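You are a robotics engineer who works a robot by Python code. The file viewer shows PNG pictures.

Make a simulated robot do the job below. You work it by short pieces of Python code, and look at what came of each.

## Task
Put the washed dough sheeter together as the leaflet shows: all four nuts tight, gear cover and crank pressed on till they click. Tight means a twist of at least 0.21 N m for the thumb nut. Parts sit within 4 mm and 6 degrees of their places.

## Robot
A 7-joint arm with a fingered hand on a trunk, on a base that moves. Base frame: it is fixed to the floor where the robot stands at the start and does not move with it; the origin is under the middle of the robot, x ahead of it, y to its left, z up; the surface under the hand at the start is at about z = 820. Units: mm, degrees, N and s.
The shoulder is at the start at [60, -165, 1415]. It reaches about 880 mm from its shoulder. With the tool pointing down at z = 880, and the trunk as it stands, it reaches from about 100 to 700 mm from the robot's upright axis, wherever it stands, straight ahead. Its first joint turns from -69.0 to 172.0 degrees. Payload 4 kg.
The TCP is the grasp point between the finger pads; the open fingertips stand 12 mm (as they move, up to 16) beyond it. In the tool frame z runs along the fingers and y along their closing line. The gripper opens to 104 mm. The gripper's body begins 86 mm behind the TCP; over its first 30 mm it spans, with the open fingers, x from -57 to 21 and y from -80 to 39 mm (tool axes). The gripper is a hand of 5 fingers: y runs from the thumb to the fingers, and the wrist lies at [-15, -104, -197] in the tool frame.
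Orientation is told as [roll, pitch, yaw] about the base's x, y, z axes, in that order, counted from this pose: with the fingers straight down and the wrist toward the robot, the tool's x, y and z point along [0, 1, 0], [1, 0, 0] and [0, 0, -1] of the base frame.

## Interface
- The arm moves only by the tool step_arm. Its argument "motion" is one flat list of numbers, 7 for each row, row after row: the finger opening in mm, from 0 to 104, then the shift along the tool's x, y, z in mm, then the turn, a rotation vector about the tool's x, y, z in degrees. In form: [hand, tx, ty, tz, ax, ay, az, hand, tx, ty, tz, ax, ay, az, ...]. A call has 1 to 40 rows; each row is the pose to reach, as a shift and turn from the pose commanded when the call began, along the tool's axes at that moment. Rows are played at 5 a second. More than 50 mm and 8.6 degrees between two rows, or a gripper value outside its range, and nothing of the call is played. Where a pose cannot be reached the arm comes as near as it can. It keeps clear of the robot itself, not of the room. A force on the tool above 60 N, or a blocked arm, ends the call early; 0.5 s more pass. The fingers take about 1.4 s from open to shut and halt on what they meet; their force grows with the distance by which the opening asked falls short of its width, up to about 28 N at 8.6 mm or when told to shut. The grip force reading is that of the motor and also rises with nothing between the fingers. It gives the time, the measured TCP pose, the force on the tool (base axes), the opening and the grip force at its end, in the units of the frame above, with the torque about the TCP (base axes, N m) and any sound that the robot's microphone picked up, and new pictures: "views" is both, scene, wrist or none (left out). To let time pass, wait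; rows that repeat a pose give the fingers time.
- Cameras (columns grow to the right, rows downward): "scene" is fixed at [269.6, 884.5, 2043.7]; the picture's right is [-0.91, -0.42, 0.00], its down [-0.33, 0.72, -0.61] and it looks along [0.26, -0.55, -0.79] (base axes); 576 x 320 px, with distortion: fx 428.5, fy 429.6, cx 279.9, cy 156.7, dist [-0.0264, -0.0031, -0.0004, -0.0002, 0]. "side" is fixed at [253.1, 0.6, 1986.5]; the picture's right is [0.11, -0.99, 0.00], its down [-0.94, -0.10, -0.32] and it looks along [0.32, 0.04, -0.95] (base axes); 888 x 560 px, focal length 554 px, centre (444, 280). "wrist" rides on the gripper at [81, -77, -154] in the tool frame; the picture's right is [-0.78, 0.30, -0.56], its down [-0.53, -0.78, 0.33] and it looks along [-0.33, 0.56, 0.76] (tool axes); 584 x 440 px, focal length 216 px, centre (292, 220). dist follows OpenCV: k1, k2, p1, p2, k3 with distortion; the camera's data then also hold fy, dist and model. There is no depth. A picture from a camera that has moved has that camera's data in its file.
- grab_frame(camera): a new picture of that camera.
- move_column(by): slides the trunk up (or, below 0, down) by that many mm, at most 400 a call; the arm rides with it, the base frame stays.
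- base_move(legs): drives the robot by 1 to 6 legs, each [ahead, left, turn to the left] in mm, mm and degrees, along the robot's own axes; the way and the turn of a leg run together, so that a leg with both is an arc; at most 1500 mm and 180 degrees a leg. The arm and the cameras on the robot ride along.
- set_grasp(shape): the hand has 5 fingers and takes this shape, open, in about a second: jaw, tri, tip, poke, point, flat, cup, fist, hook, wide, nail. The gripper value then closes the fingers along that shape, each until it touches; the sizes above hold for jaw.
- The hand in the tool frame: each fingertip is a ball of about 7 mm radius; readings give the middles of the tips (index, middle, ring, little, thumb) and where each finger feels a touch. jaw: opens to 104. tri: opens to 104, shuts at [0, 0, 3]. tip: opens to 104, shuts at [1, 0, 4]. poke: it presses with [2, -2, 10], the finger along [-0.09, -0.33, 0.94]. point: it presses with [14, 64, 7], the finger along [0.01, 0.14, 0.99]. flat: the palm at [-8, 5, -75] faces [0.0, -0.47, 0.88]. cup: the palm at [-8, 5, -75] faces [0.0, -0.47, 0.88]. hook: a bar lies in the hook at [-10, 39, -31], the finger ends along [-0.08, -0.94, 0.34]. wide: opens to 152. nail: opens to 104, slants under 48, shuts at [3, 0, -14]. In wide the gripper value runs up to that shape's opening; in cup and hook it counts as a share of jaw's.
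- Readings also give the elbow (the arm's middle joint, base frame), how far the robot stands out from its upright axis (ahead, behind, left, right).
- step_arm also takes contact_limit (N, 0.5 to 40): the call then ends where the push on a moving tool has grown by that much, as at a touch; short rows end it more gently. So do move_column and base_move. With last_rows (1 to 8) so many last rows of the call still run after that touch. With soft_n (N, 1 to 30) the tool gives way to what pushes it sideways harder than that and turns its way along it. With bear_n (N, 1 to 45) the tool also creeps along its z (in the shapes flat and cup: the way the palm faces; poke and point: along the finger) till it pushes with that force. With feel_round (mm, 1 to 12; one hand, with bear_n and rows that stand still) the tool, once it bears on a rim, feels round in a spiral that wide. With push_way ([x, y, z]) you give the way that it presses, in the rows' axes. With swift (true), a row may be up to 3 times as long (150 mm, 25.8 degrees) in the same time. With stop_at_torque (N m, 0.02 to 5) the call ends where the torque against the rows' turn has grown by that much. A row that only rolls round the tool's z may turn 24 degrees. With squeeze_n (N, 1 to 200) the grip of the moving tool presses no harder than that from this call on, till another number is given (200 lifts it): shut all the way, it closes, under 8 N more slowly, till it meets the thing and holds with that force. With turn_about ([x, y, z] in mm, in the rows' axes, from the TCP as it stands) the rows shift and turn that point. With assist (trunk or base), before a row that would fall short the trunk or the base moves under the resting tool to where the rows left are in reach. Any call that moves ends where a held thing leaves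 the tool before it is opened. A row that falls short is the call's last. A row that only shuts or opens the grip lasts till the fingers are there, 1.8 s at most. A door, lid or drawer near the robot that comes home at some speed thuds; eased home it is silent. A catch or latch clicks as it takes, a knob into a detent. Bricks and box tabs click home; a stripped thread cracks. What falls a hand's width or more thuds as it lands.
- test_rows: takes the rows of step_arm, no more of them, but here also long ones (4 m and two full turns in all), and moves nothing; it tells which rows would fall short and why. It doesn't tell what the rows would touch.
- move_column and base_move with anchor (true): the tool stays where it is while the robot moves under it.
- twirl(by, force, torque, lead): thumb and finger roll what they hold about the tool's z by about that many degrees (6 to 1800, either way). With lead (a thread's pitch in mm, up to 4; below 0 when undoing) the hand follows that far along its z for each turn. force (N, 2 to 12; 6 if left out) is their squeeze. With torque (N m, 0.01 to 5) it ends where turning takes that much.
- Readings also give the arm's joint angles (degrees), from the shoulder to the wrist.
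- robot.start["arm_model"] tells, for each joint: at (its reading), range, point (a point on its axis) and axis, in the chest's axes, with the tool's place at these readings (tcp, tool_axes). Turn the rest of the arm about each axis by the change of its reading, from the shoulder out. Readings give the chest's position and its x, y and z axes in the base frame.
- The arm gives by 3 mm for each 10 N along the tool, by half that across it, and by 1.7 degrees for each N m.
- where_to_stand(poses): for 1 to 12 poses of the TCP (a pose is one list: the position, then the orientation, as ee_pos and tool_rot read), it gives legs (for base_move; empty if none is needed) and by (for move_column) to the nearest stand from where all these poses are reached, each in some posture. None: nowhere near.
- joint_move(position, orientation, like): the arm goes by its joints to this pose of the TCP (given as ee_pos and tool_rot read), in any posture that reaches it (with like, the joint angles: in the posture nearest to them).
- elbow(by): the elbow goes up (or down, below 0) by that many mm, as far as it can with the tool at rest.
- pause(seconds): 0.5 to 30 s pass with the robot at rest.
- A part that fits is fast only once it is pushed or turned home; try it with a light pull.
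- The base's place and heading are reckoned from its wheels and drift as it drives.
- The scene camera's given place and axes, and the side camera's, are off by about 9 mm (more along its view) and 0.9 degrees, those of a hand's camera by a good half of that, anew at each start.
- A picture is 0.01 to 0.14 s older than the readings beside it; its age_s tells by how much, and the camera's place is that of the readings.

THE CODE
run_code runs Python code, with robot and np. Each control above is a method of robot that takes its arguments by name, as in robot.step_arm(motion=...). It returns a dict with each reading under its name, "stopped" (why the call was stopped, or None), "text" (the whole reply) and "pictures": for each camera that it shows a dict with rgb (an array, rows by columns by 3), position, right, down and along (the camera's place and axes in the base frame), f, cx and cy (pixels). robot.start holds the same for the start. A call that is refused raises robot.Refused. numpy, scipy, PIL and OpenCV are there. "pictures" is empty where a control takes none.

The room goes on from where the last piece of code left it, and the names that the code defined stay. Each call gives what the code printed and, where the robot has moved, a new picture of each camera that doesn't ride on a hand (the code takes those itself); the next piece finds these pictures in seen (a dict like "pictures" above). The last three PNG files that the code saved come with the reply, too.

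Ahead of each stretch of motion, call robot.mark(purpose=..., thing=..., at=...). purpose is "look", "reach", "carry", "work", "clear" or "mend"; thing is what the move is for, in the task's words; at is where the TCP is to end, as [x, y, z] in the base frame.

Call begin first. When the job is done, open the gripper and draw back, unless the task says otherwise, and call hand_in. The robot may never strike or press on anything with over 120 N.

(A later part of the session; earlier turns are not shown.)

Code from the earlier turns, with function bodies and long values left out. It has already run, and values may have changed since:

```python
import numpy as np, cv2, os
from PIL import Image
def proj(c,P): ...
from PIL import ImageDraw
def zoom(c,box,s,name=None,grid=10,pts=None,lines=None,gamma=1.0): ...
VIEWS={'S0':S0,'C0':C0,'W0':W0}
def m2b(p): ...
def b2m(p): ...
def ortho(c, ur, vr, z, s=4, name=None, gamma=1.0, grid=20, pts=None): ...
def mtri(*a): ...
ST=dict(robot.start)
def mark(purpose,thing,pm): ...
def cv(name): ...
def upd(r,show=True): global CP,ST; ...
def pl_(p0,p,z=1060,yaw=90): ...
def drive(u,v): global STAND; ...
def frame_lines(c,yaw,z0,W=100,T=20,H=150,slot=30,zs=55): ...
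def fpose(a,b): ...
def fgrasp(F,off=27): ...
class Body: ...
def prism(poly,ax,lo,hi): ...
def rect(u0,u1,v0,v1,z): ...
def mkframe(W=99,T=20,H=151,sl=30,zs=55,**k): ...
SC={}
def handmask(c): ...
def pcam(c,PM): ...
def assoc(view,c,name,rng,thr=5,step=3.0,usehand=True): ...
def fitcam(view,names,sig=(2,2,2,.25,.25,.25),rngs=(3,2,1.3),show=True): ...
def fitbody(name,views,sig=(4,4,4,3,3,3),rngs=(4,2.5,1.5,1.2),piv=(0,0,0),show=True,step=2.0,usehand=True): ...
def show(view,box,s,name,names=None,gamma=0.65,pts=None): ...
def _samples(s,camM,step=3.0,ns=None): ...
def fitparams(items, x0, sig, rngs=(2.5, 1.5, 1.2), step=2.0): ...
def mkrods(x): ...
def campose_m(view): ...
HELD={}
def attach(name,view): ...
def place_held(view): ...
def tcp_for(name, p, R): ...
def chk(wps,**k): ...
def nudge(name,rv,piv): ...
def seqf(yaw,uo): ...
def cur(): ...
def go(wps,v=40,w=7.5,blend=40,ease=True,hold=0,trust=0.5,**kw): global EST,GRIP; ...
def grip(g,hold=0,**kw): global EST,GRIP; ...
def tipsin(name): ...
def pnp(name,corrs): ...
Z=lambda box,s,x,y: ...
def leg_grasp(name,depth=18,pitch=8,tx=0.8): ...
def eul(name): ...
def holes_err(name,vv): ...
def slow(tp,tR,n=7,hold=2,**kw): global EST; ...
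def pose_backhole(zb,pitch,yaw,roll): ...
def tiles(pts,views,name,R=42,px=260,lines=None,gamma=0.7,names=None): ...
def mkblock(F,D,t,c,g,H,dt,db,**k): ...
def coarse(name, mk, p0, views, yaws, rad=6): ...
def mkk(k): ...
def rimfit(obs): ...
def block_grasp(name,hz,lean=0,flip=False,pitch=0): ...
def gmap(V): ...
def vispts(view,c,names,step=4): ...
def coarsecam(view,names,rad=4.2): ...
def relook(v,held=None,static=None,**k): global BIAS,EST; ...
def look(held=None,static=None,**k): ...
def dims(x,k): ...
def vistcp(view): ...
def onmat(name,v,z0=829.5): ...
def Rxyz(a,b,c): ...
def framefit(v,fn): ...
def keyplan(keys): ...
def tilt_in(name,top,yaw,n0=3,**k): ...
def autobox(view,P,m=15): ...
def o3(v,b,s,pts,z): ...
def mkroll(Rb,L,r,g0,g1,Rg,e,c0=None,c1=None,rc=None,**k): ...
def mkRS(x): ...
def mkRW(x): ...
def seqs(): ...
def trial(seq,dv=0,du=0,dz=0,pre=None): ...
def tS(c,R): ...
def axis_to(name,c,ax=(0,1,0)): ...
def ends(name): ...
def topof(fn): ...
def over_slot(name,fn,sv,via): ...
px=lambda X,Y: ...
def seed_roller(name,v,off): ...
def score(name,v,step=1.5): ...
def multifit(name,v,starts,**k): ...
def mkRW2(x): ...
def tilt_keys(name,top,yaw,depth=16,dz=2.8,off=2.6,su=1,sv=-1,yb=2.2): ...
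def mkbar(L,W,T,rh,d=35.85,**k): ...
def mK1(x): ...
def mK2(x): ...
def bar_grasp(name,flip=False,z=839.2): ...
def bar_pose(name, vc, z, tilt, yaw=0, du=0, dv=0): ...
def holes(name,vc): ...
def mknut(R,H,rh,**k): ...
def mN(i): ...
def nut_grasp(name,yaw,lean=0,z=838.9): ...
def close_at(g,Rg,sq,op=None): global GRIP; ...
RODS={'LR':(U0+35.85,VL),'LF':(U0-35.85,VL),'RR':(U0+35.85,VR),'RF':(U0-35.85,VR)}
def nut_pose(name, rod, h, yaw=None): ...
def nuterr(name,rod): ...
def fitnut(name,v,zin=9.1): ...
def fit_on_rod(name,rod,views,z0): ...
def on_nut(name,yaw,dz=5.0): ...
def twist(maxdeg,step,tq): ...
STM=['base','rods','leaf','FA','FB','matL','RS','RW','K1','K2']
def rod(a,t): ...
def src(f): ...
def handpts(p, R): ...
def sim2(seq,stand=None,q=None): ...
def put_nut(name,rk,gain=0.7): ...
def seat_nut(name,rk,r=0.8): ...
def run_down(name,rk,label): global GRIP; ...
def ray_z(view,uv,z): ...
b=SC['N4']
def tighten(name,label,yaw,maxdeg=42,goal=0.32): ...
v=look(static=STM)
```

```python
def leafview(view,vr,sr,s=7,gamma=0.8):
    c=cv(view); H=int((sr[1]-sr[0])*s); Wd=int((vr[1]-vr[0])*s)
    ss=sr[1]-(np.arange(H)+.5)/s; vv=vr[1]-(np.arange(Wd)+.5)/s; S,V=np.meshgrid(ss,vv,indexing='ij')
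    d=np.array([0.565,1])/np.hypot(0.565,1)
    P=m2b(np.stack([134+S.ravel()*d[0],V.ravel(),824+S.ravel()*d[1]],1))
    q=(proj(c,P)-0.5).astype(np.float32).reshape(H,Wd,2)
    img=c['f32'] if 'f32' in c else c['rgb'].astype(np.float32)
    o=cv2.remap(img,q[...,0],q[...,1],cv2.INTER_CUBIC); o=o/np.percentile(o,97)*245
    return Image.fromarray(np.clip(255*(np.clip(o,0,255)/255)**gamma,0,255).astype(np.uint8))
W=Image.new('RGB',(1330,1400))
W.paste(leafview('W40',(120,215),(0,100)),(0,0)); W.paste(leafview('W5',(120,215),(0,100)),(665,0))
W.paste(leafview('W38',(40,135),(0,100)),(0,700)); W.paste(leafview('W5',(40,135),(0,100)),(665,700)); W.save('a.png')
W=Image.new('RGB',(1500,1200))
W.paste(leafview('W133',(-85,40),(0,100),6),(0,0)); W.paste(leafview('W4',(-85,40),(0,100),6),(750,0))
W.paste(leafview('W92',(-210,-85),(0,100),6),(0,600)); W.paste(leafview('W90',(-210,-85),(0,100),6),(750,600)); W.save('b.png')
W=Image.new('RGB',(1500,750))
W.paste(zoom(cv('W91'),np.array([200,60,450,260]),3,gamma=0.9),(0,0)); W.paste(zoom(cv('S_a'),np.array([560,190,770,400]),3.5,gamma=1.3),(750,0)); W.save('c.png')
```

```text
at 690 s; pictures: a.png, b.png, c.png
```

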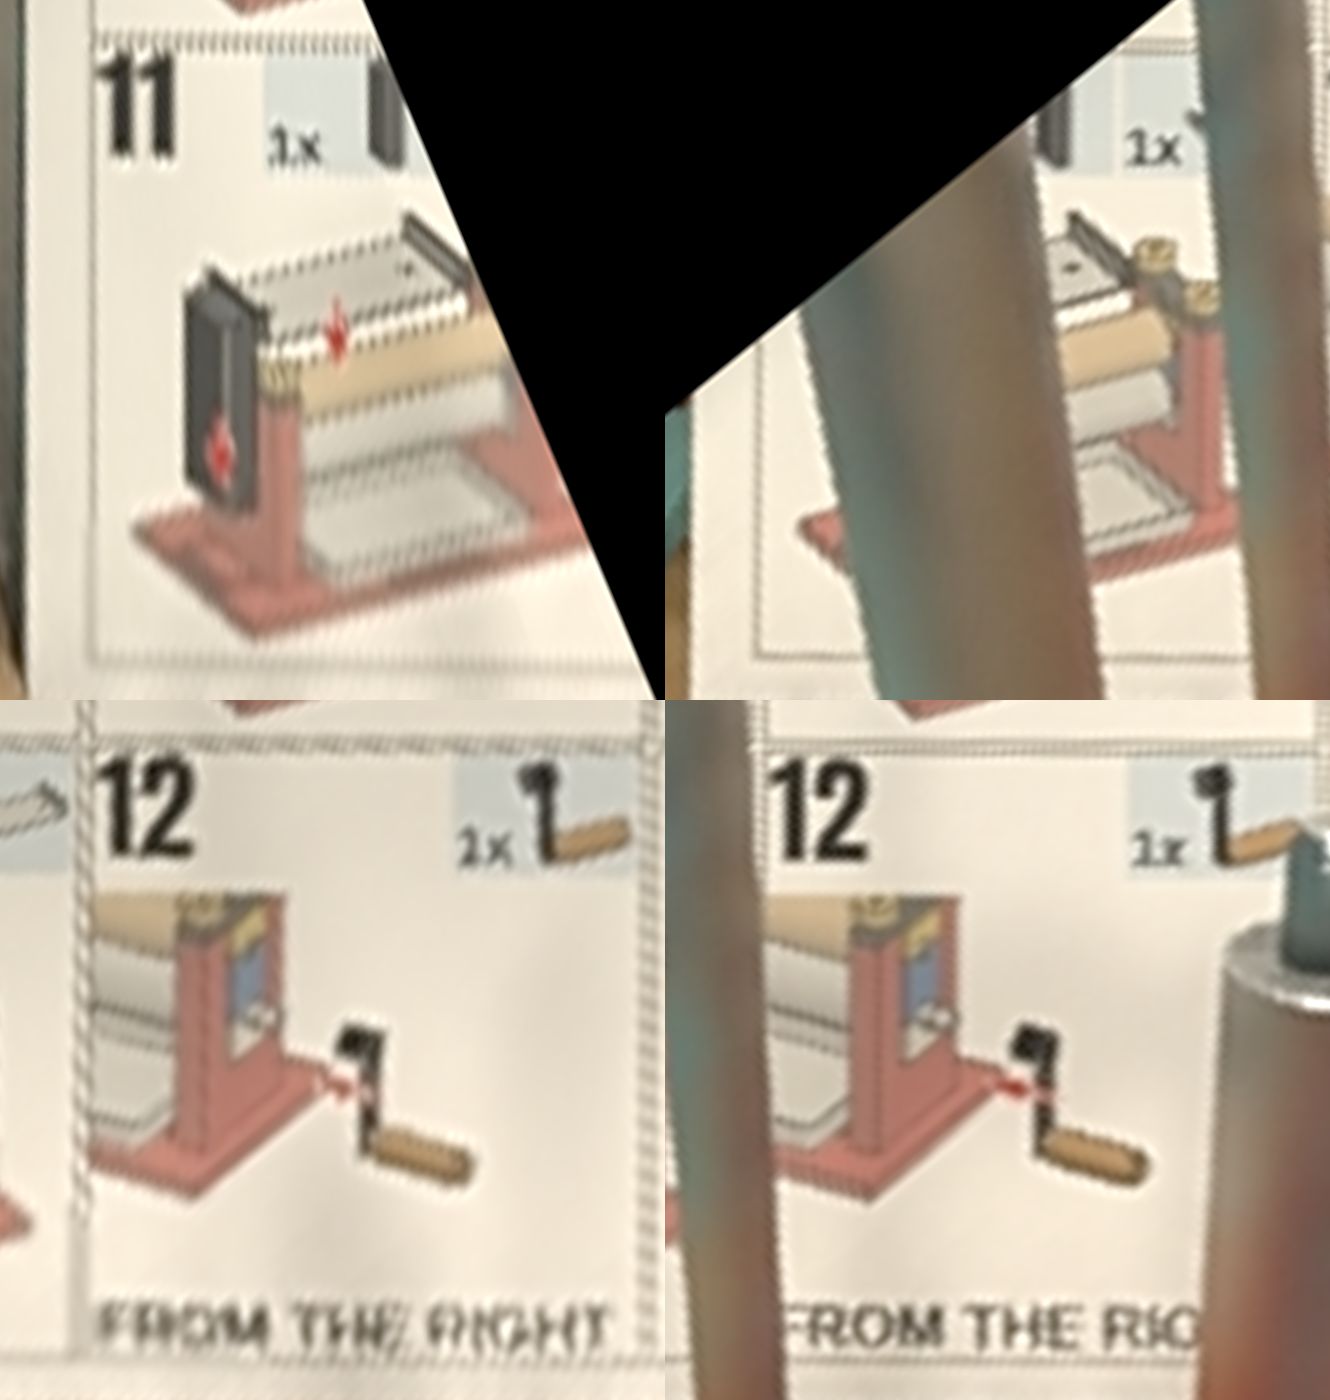

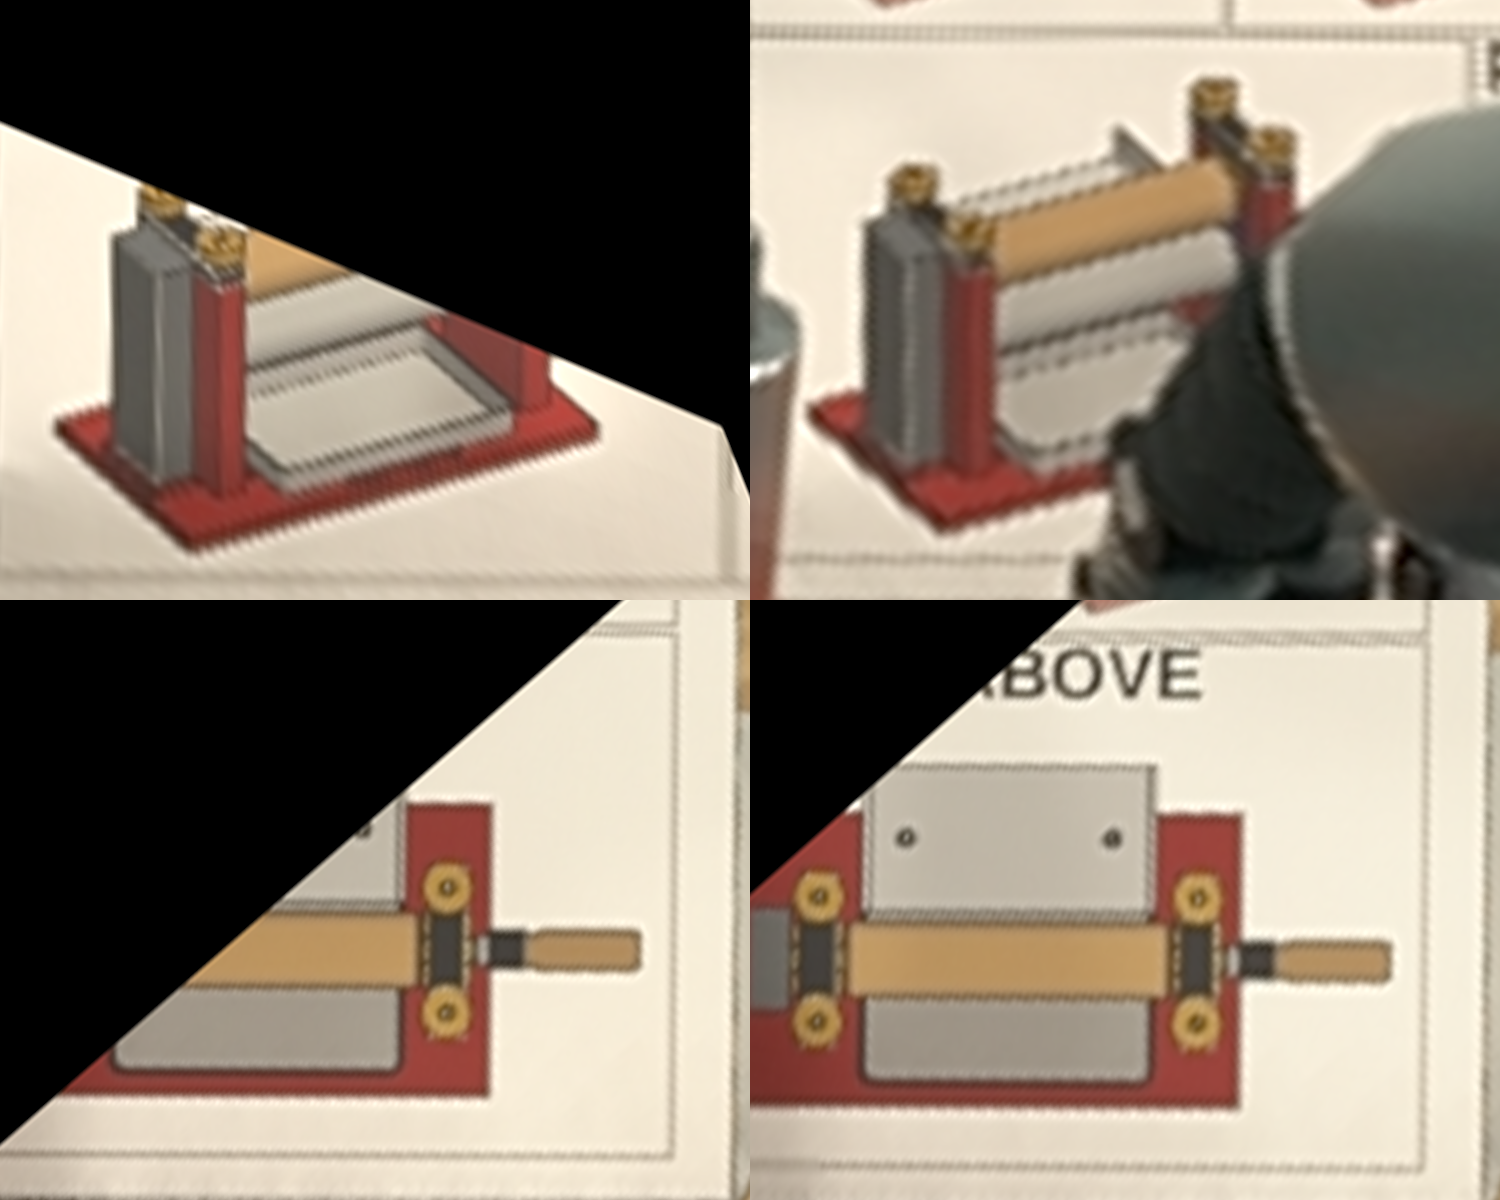

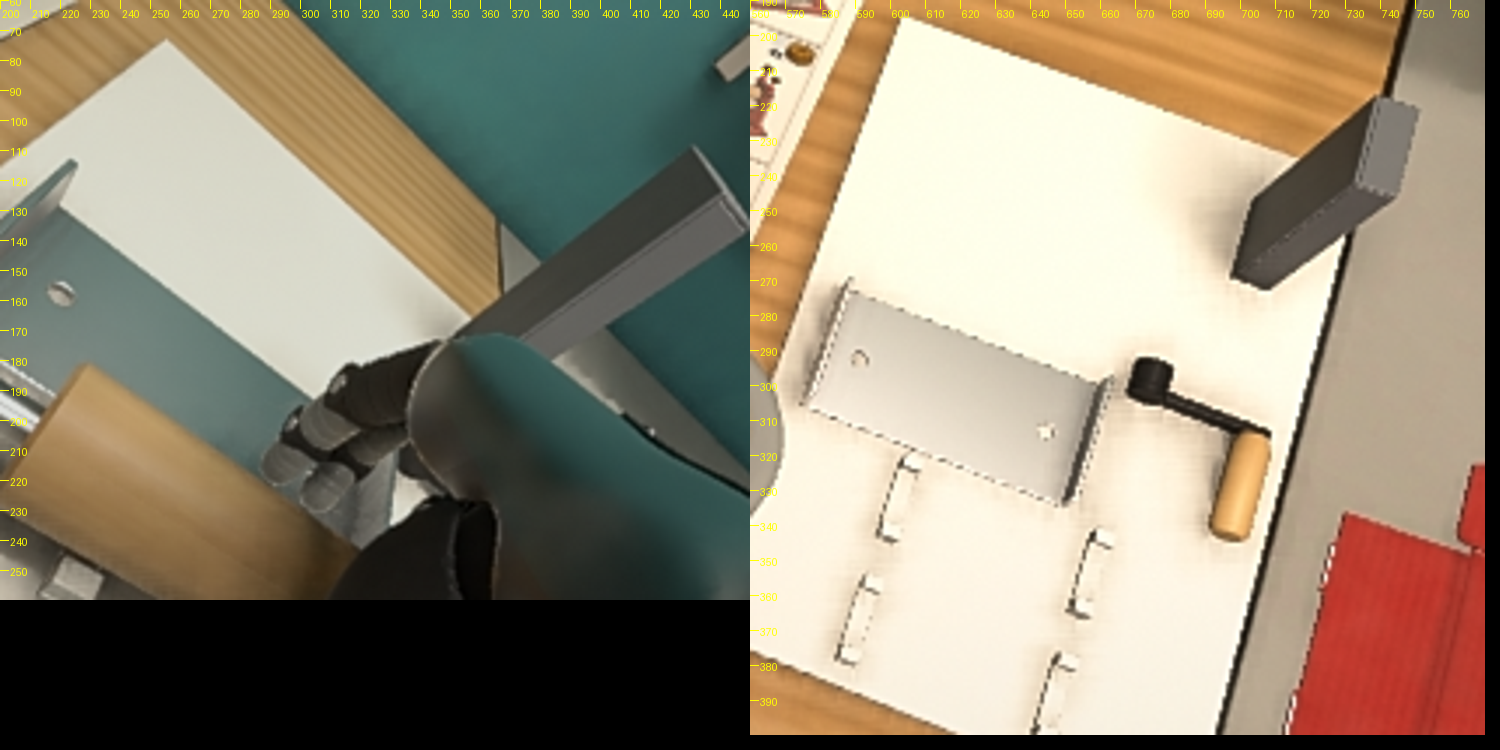

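```python
def best(P,n=6,excl=()):
    L=[]
    for k in VIEWS:
        if k[0]!='W' or k in excl: continue
        try: c=cv(k)
        except Exception: continue
        d=(m2b(np.array(P,float))-c['position'])@c['along']
        if d<50: continue
        uv=pcam(c,np.array([P],float))[0]; H,W=c['rgb'].shape[:2]
        if 10<uv[0]<W-10 and 10<uv[1]<H-10 and not(uv[0]>285 and uv[1]>165): L.append((round(float(c['f']/d),2),k,np.round(b2m(c['position'])).astype(int).tolist()))
    return sorted(L,reverse=True)[:n]
print(best([0,-145,916],30))
print(best([0,140,836],30))
print(best([70,60,935],12)); print(best([70,-60,935],12))
```

```text
[(1.44, 'W65', [-158, -311, 1068]), (1.1, 'W89', [-144, -208, 1058]), (1.1, 'W88', [-145, -208, 1058]), (1.1, 'W57', [-137, -193, 1067]), (1.09, 'W58', [-139, -194, 1067]), (0.99, 'W87', [-147, -209, 1102]), (0.97, 'W56', [-137, -194, 1108]), (0.97, 'W1', [-75, -348, 1190]), (0.95, 'W86', [-130, -215, 1128]), (0.95, 'W103', [-71, -212, 1147]), (0.95, 'W102', [-71, -213, 1146]), (0.92, 'W55', [-135, -189, 1133]), (0.9, 'W38', [-24, -33, 1145]), (0.9, 'W144', [-77, -148, 1173]), (0.9, 'W125', [-79, -196, 1161]), (0.9, 'W124', [-78, -196, 1162]), (0.9, 'W101', [-67, -245, 1160]), (0.89, 'W143', [-11, -218, 1171]), (0.88, 'W142', [-11, -218, 1174]), (0.87, 'W158', [-63, -223, 1174]), (0.87, 'W141', [-11, -218, 1180]), (0.86, 'W157', [-63, -224, 1177]), (0.86, 'W156', [-63, -224, 1178]), (0.85, 'W155', [-63, -223, 1181]), (0.85, 'W140', [-10, -219, 1187]), (0.84, 'W85', [-108, -182, 1179]), (0.84, 'W139', [-8, -219, 1189]), (0.84, 'W123', [-96, -196, 1180]), (0.84, 'W122', [-94, -194, 1181]), (0.83, 'W159', [-110, -203, 1172])]
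[(1.82, 'W111', [45, 171, 1001]), (1.81, 'W112', [45, 171, 1001]), (1.64, 'W113', [45, 170, 1017]), (1.55, 'W110', [47, 168, 1026]), (1.31, 'W5', [-93, 90, 1008]), (1.09, 'W4', [-95, 88, 1051]), (1.07, 'W30', [-100, 261, 1166]), (1.01, 'W73', [-67, 85, 1081]), (1.01, 'W72', [-68, 84, 1082]), (1.0, 'W38', [-24, -33, 1145]), (0.98, 'W71', [-66, 87, 1090]), (0.92, 'W70', [-64, 91, 1111]), (0.92, 'W69', [-64, 91, 1111]), (0.86, 'W96', [-70, 94, 1120]), (0.86, 'W95', [-69, 94, 1124]), (0.84, 'W75', [73, 403, 1039]), (0.81, 'W94', [-70, 94, 1141]), (0.78, 'W64', [-130, 9, 1062]), (0.78, 'W63', [-130, 7, 1062]), (0.75, 'W81', [-135, 20, 1078]), (0.75, 'W80', [-135, 20, 1079]), (0.75, 'W52', [-29, 189, 1145]), (0.73, 'W62', [-131, 7, 1099]), (0.71, 'W93', [-67, 94, 1189]), (0.71, 'W68', [-63, 86, 1194]), (0.7, 'W74', [-63, 90, 1200]), (0.69, 'W97', [-64, 99, 1202]), (0.68, 'W79', [-134, 17, 1125]), (0.65, 'W132', [-58, 37, 1172]), (0.65, 'W131', [-58, 38, 1175])]
[(1.39, 'W5', [-93, 90, 1008]), (1.15, 'W38', [-24, -33, 1145]), (1.14, 'W4', [-95, 88, 1051]), (1.12, 'W73', [-67, 85, 1081]), (1.12, 'W72', [-68, 84, 1082]), (1.08, 'W71', [-66, 87, 1090]), (1.02, 'W133', [72, 1, 1171]), (1.0, 'W70', [-64, 91, 1111]), (1.0, 'W69', [-64, 91, 1111]), (1.0, 'W134', [69, -3, 1172]), (0.99, 'W150', [-53, -6, 1171]), (0.98, 'W149', [-54, -6, 1174])]
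[(1.46, 'W133', [72, 1, 1171]), (1.44, 'W134', [69, -3, 1172]), (0.95, 'W78', [-109, 59, 1190]), (0.95, 'W38', [-24, -33, 1145]), (0.91, 'W1', [-75, -348, 1190]), (0.74, 'W144', [-77, -148, 1173]), (0.7, 'W87', [-147, -209, 1102]), (0.69, 'W86', [-130, -215, 1128]), (0.61, 'W37', [-24, -31, 1297]), (0.58, 'W35', [-25, -34, 1319]), (0.57, 'W36', [-24, -32, 1322]), (0.57, 'W34', [-24, -31, 1324])]
at 690 s; pictures: none, as the robot has not moved
```

```python
def crop(view,P,half,px=400,gamma=0.75):
    c=cv(view); d=(m2b(np.array(P,float))-c['position'])@c['along']; uv=pcam(c,np.array([P],float))[0]; h=int(half*c['f']/d*(1+0.3*np.hypot(uv[0]-c['cx'],uv[1]-c['cy'])/c['f']))
    box=np.array([int(uv[0])-h,int(uv[1])-h,int(uv[0])+h,int(uv[1])+h]); im=zoom(c,box,px/(2*h),gamma=gamma,grid=10 if h<40 else 20).resize((px,px)); ImageDraw.Draw(im).text((px-40,px-14),view,fill=(255,255,0)); return im
def sheet(ims,nc,name):
    w,h=ims[0].size; W=Image.new('RGB',(w*nc,h*((len(ims)+nc-1)//nc)))
    for i,im in enumerate(ims): W.paste(im,((i%nc)*w,(i//nc)*h))
    W.save(name)
sheet([crop(k,[0,-140,916],20) for k in('W89','W88','W87','W103','W101','W125','W158','W143')],4,'a.png')
sheet([crop(k,[0,140,838],50,500) for k in('W111','W5','W4','W30','W73','W75')],3,'b.png')
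sheet([crop(k,[70,60,935],16) for k in('W5','W38','W4','W133')]+[crop(k,[70,-60,935],16) for k in('W133','W38','W1','W144')],4,'c.png')
```

```text
at 690 s; pictures: a.png, b.png, c.png
```

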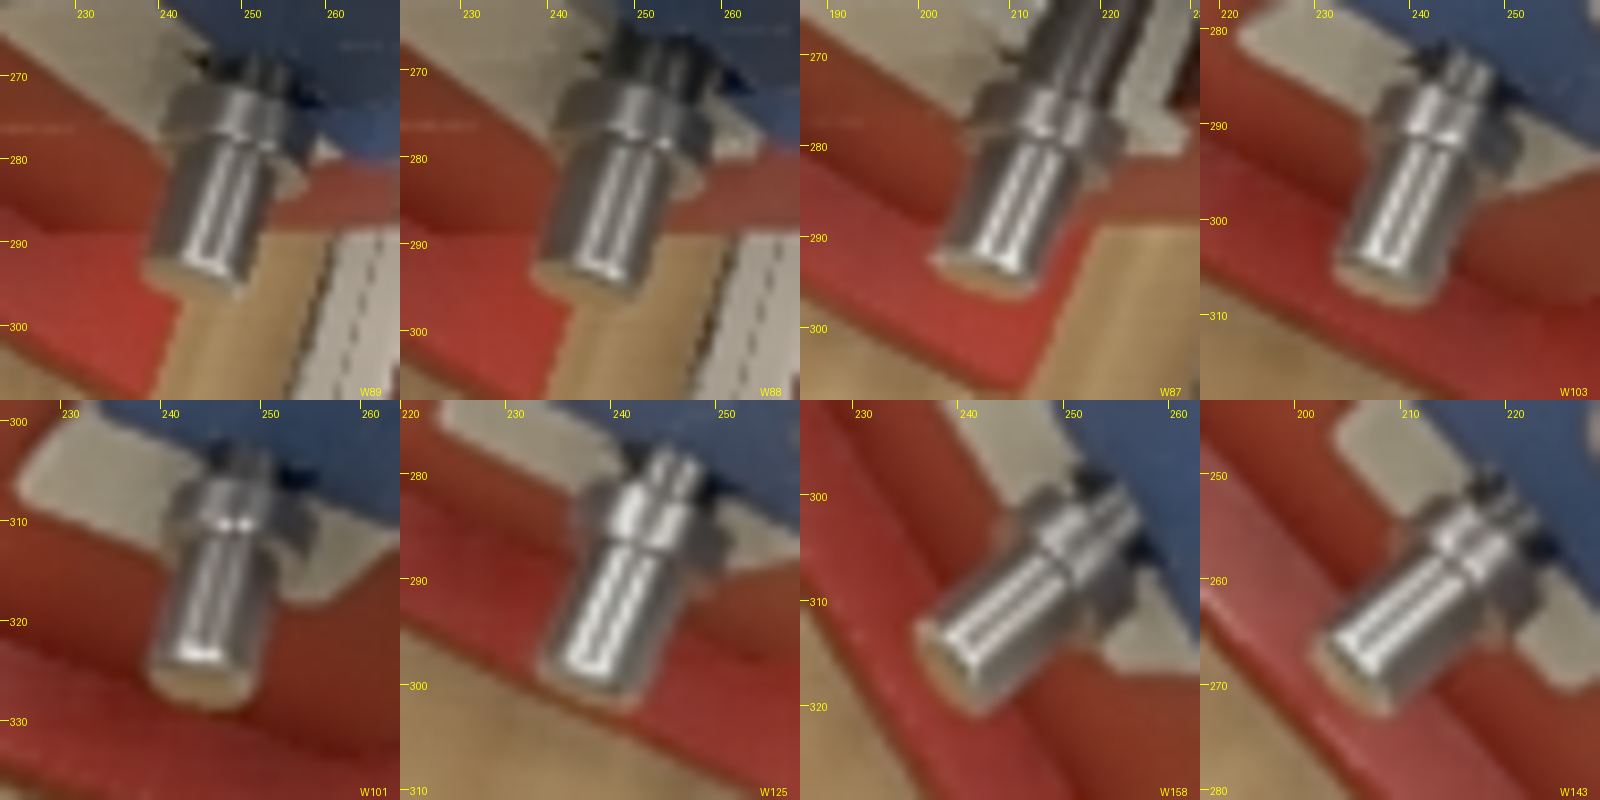

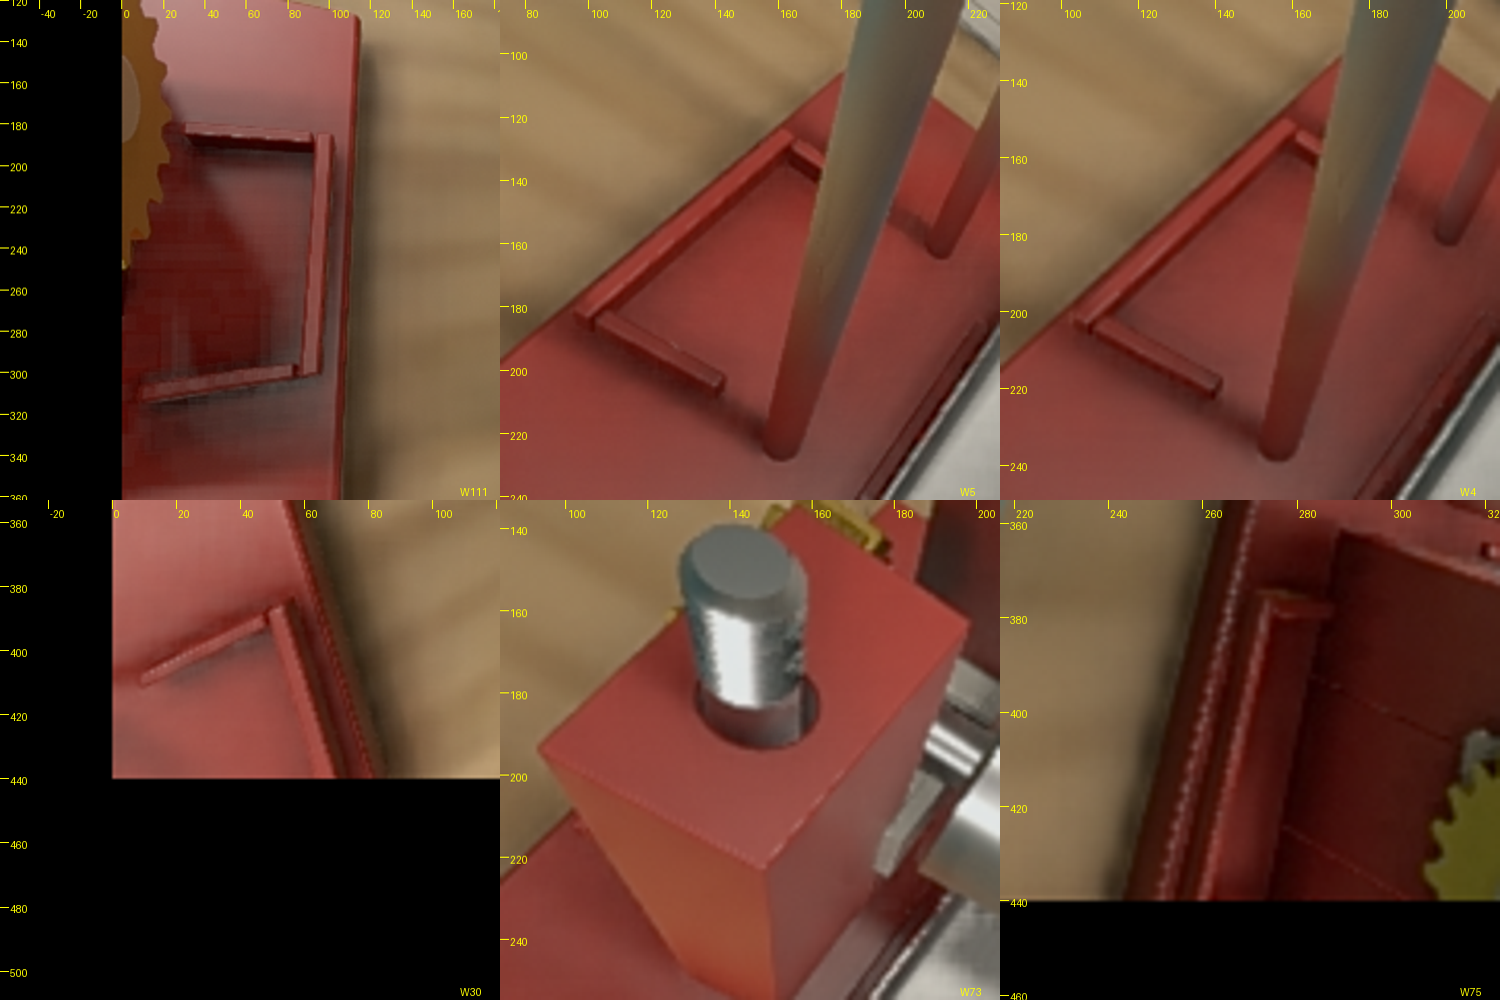

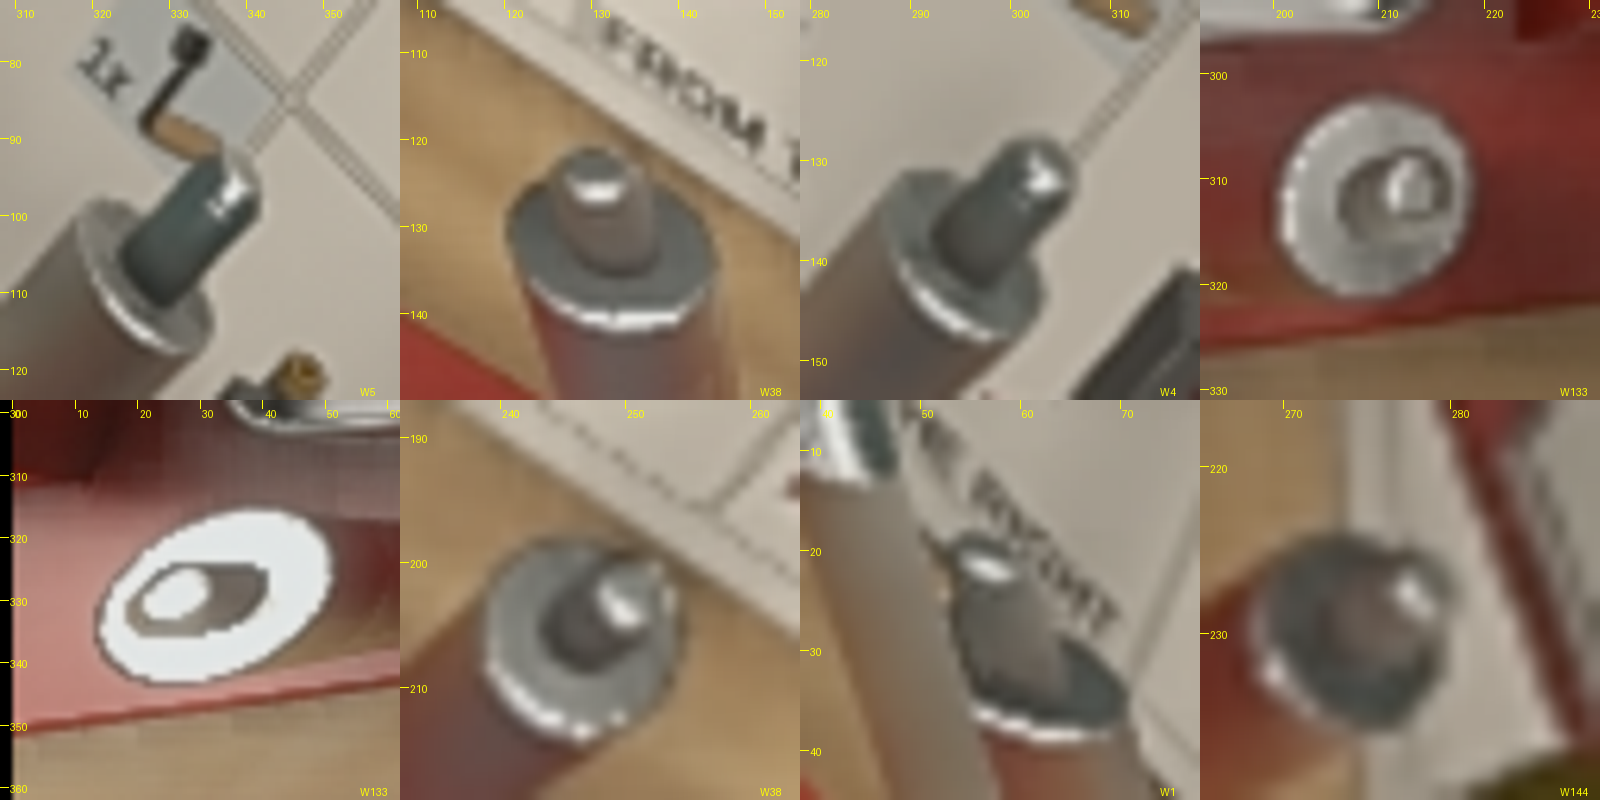

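```python
import contextlib
@contextlib.contextmanager
def only(names):
    bk=dict(SC)
    for k in list(SC):
        if k not in names: del SC[k]
    try: yield
    finally:
        for k in bk:
            if k not in SC: SC[k]=bk[k]
def rect(u0,u1,v0,v1): return [(u0,v0),(u1,v0),(u1,v1),(u0,v1)]
def mkseat(x):
    uc,hw,t,h,vi,v0=x; z=835.3; S=[];B=[]
    for (a,b,c,d) in ((uc-hw-t,uc+hw+t,vi,vi+t),(uc-hw-t,uc-hw,v0,vi),(uc+hw,uc+hw+t,v0,vi)):
        S+=prism(rect(a,b,c,d),2,z,z+h); B.append([[a,c,z-1],[b,d,z+h]])
    return Body(segs=S,boxes=B)
with only(['base','rods','seat']):
    xs=fitparams([('seat',mkseat,['W111','W112','W113','W110','W5','W4'])],[0,30.5,3,4,151,126],[2,2,1,1.5,2,2],rngs=(4,3,2,1.5),step=1.4)
    show('W111',np.array([0,160,120,330]),5,'a.png',['seat','base']); show('W5',np.array([80,110,200,220]),7,'b.png',['seat','base'])
def mkpins(x):
    u1,v1,u2,v2,zp,rp,zt,R=x; cy=[];ci=[]
    for u,v_ in((u1,v1),(u2,v2)):
        cy+=[((u,v_,836),(u,v_,zp),R),((u,v_,zp),(u,v_,zt),rp)]; ci+=[((u,v_,zp),(0,0,1),R),((u,v_,zp),(0,0,1),rp)]
    return Body(cyls=cy,circs=ci)
with only(['base','pins']):
    xp=fitparams([('pins',mkpins,['W5','W4','W38','W133','W134'])],[69.8,59.5,69.8,-60.1,930,4,940,8.5],[1,1,1,1,3,1,0.3,.5],rngs=(3,2,1.5),step=1.4)
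    ims=[]
    for k,P in (('W5',[70,60,935]),('W38',[70,60,935]),('W133',[70,60,935]),('W38',[70,-60,935]),('W133',[70,-60,935]),('W144',[70,-60,935])):
        uv=pcam(cv(k),np.array([P],float))[0]; box=np.array([int(uv[0])-22,int(uv[1])-22,int(uv[0])+22,int(uv[1])+22]); show(k,box,10,'c.png',['pins']); ims.append(Image.open('c.png').copy())
    sheet(ims,3,'c.png')
```

```text
x [0.05, 30.3, 2.45, 3.03, 151.84, 126.03] 
 sd [0.05, 0.06, 0.05, 0.16, 0.04, 0.19] n 1519 med 0.42
x [69.33, 59.33, 69.44, -60.4, 928.97, 3.76, 940.0, 8.65] 
 sd [0.08, 0.06, 0.06, 0.09, 0.18, 0.08, 0.3, 0.04] n 1634 med 0.26
at 690 s; pictures: a.png, b.png, c.png
```

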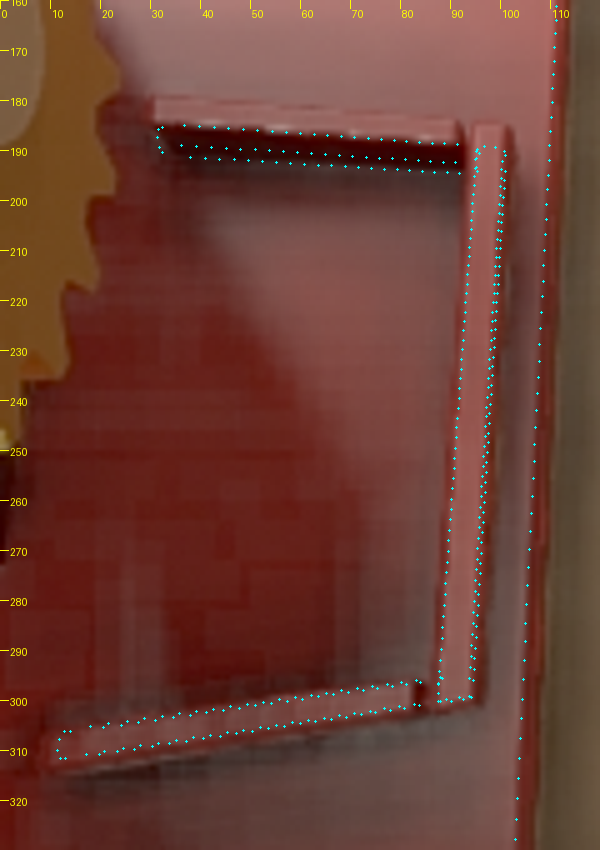

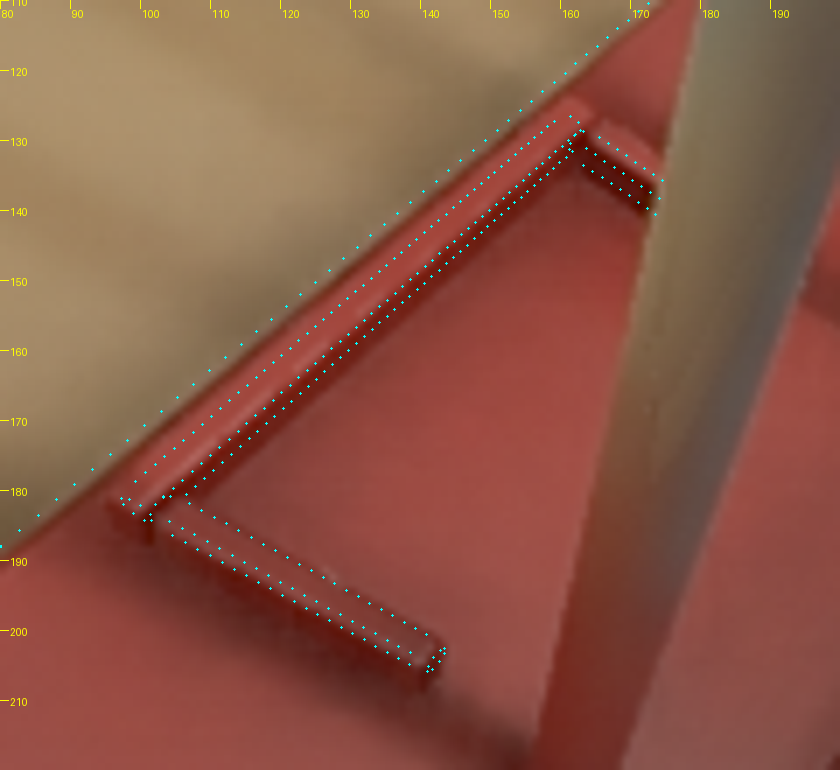

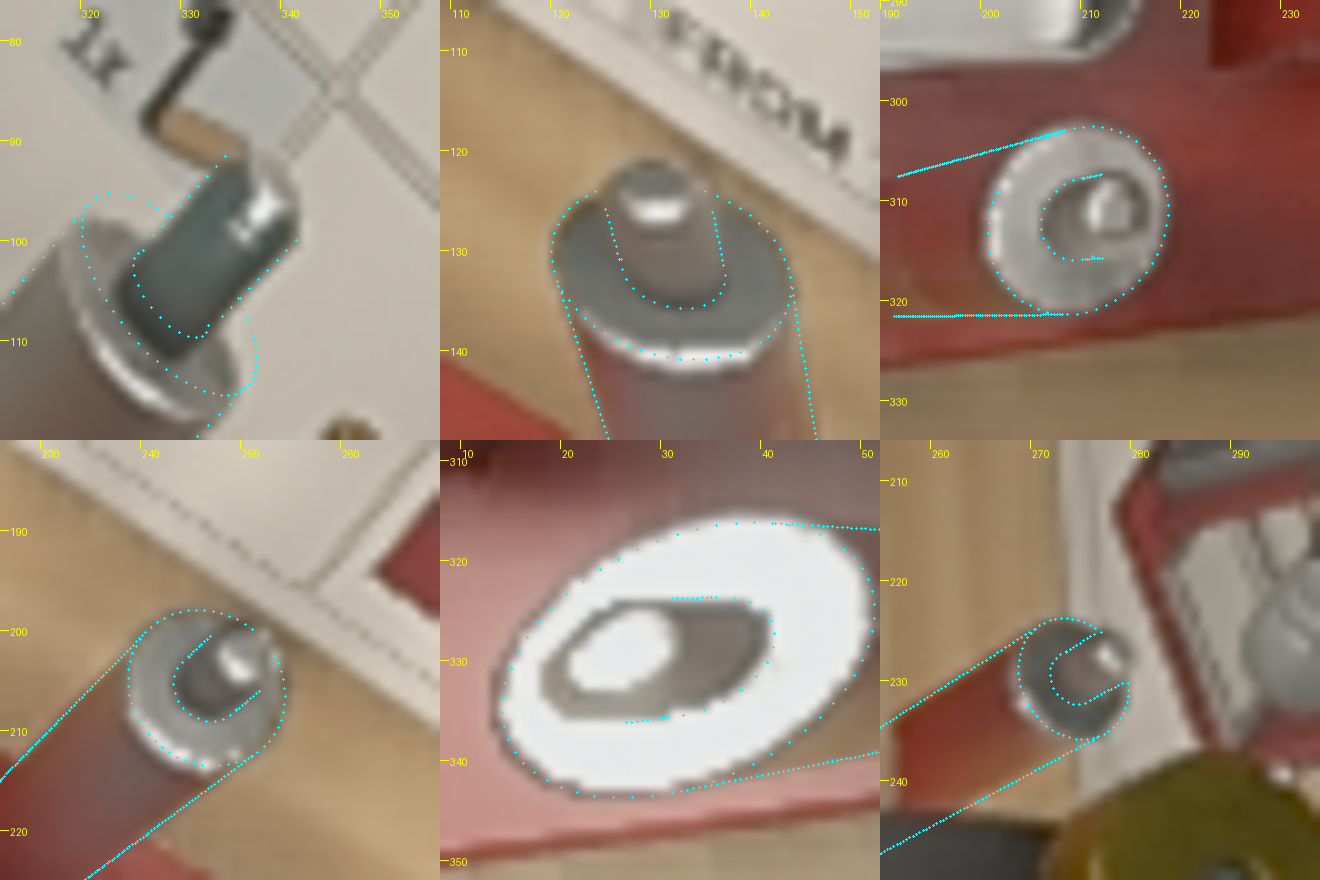

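```python
with only(['base','rods','seat']):
    xs=fitparams([('seat',mkseat,['W111','W112','W113','W110','W5','W4'])],[0,30.7,3,6.2,151.3,126],[2,2,1,1.5,2,2],rngs=(3,2,1.5),step=1.4)
    show('W111',np.array([0,160,120,330]),4,'a.png',['seat','base']); show('W5',np.array([80,110,200,220]),6,'b.png',['seat','base'])
    W=Image.new('RGB',(1200,680)); W.paste(Image.open('a.png'),(0,0)); W.paste(Image.open('b.png'),(480,0)); W.save('a.png')
with only(['base','pins']):
    xp=fitparams([('pins',mkpins,['W5','W4','W38','W133','W134'])],[69.8,59.5,69.8,-60.1,927.3,3.8,939,8.6],[1,1,1,1,3,1,0.3,.5],rngs=(1.5,1.2),step=1.4)
sheet([crop(k,[281,-510,910],95,500) for k in('W91','W66','W65','W1','W0','C_b')],3,'b.png')
sheet([crop(k,[140,-500,840],65,500,gamma=.6) for k in('S_a','W1','W0','W65','C_b','S0')],3,'c.png')
```

```text
x [-0.48, 30.67, 3.07, 5.71, 151.31, 125.94] 
 sd [0.05, 0.05, 0.05, 0.14, 0.04, 0.18] n 1679 med 0.43
x [69.33, 59.37, 69.47, -60.6, 927.62, 3.69, 939.0, 8.72] 
 sd [0.08, 0.06, 0.05, 0.09, 0.15, 0.08, 0.3, 0.04] n 1629 med 0.25
at 690 s; pictures: a.png, b.png, c.png
```

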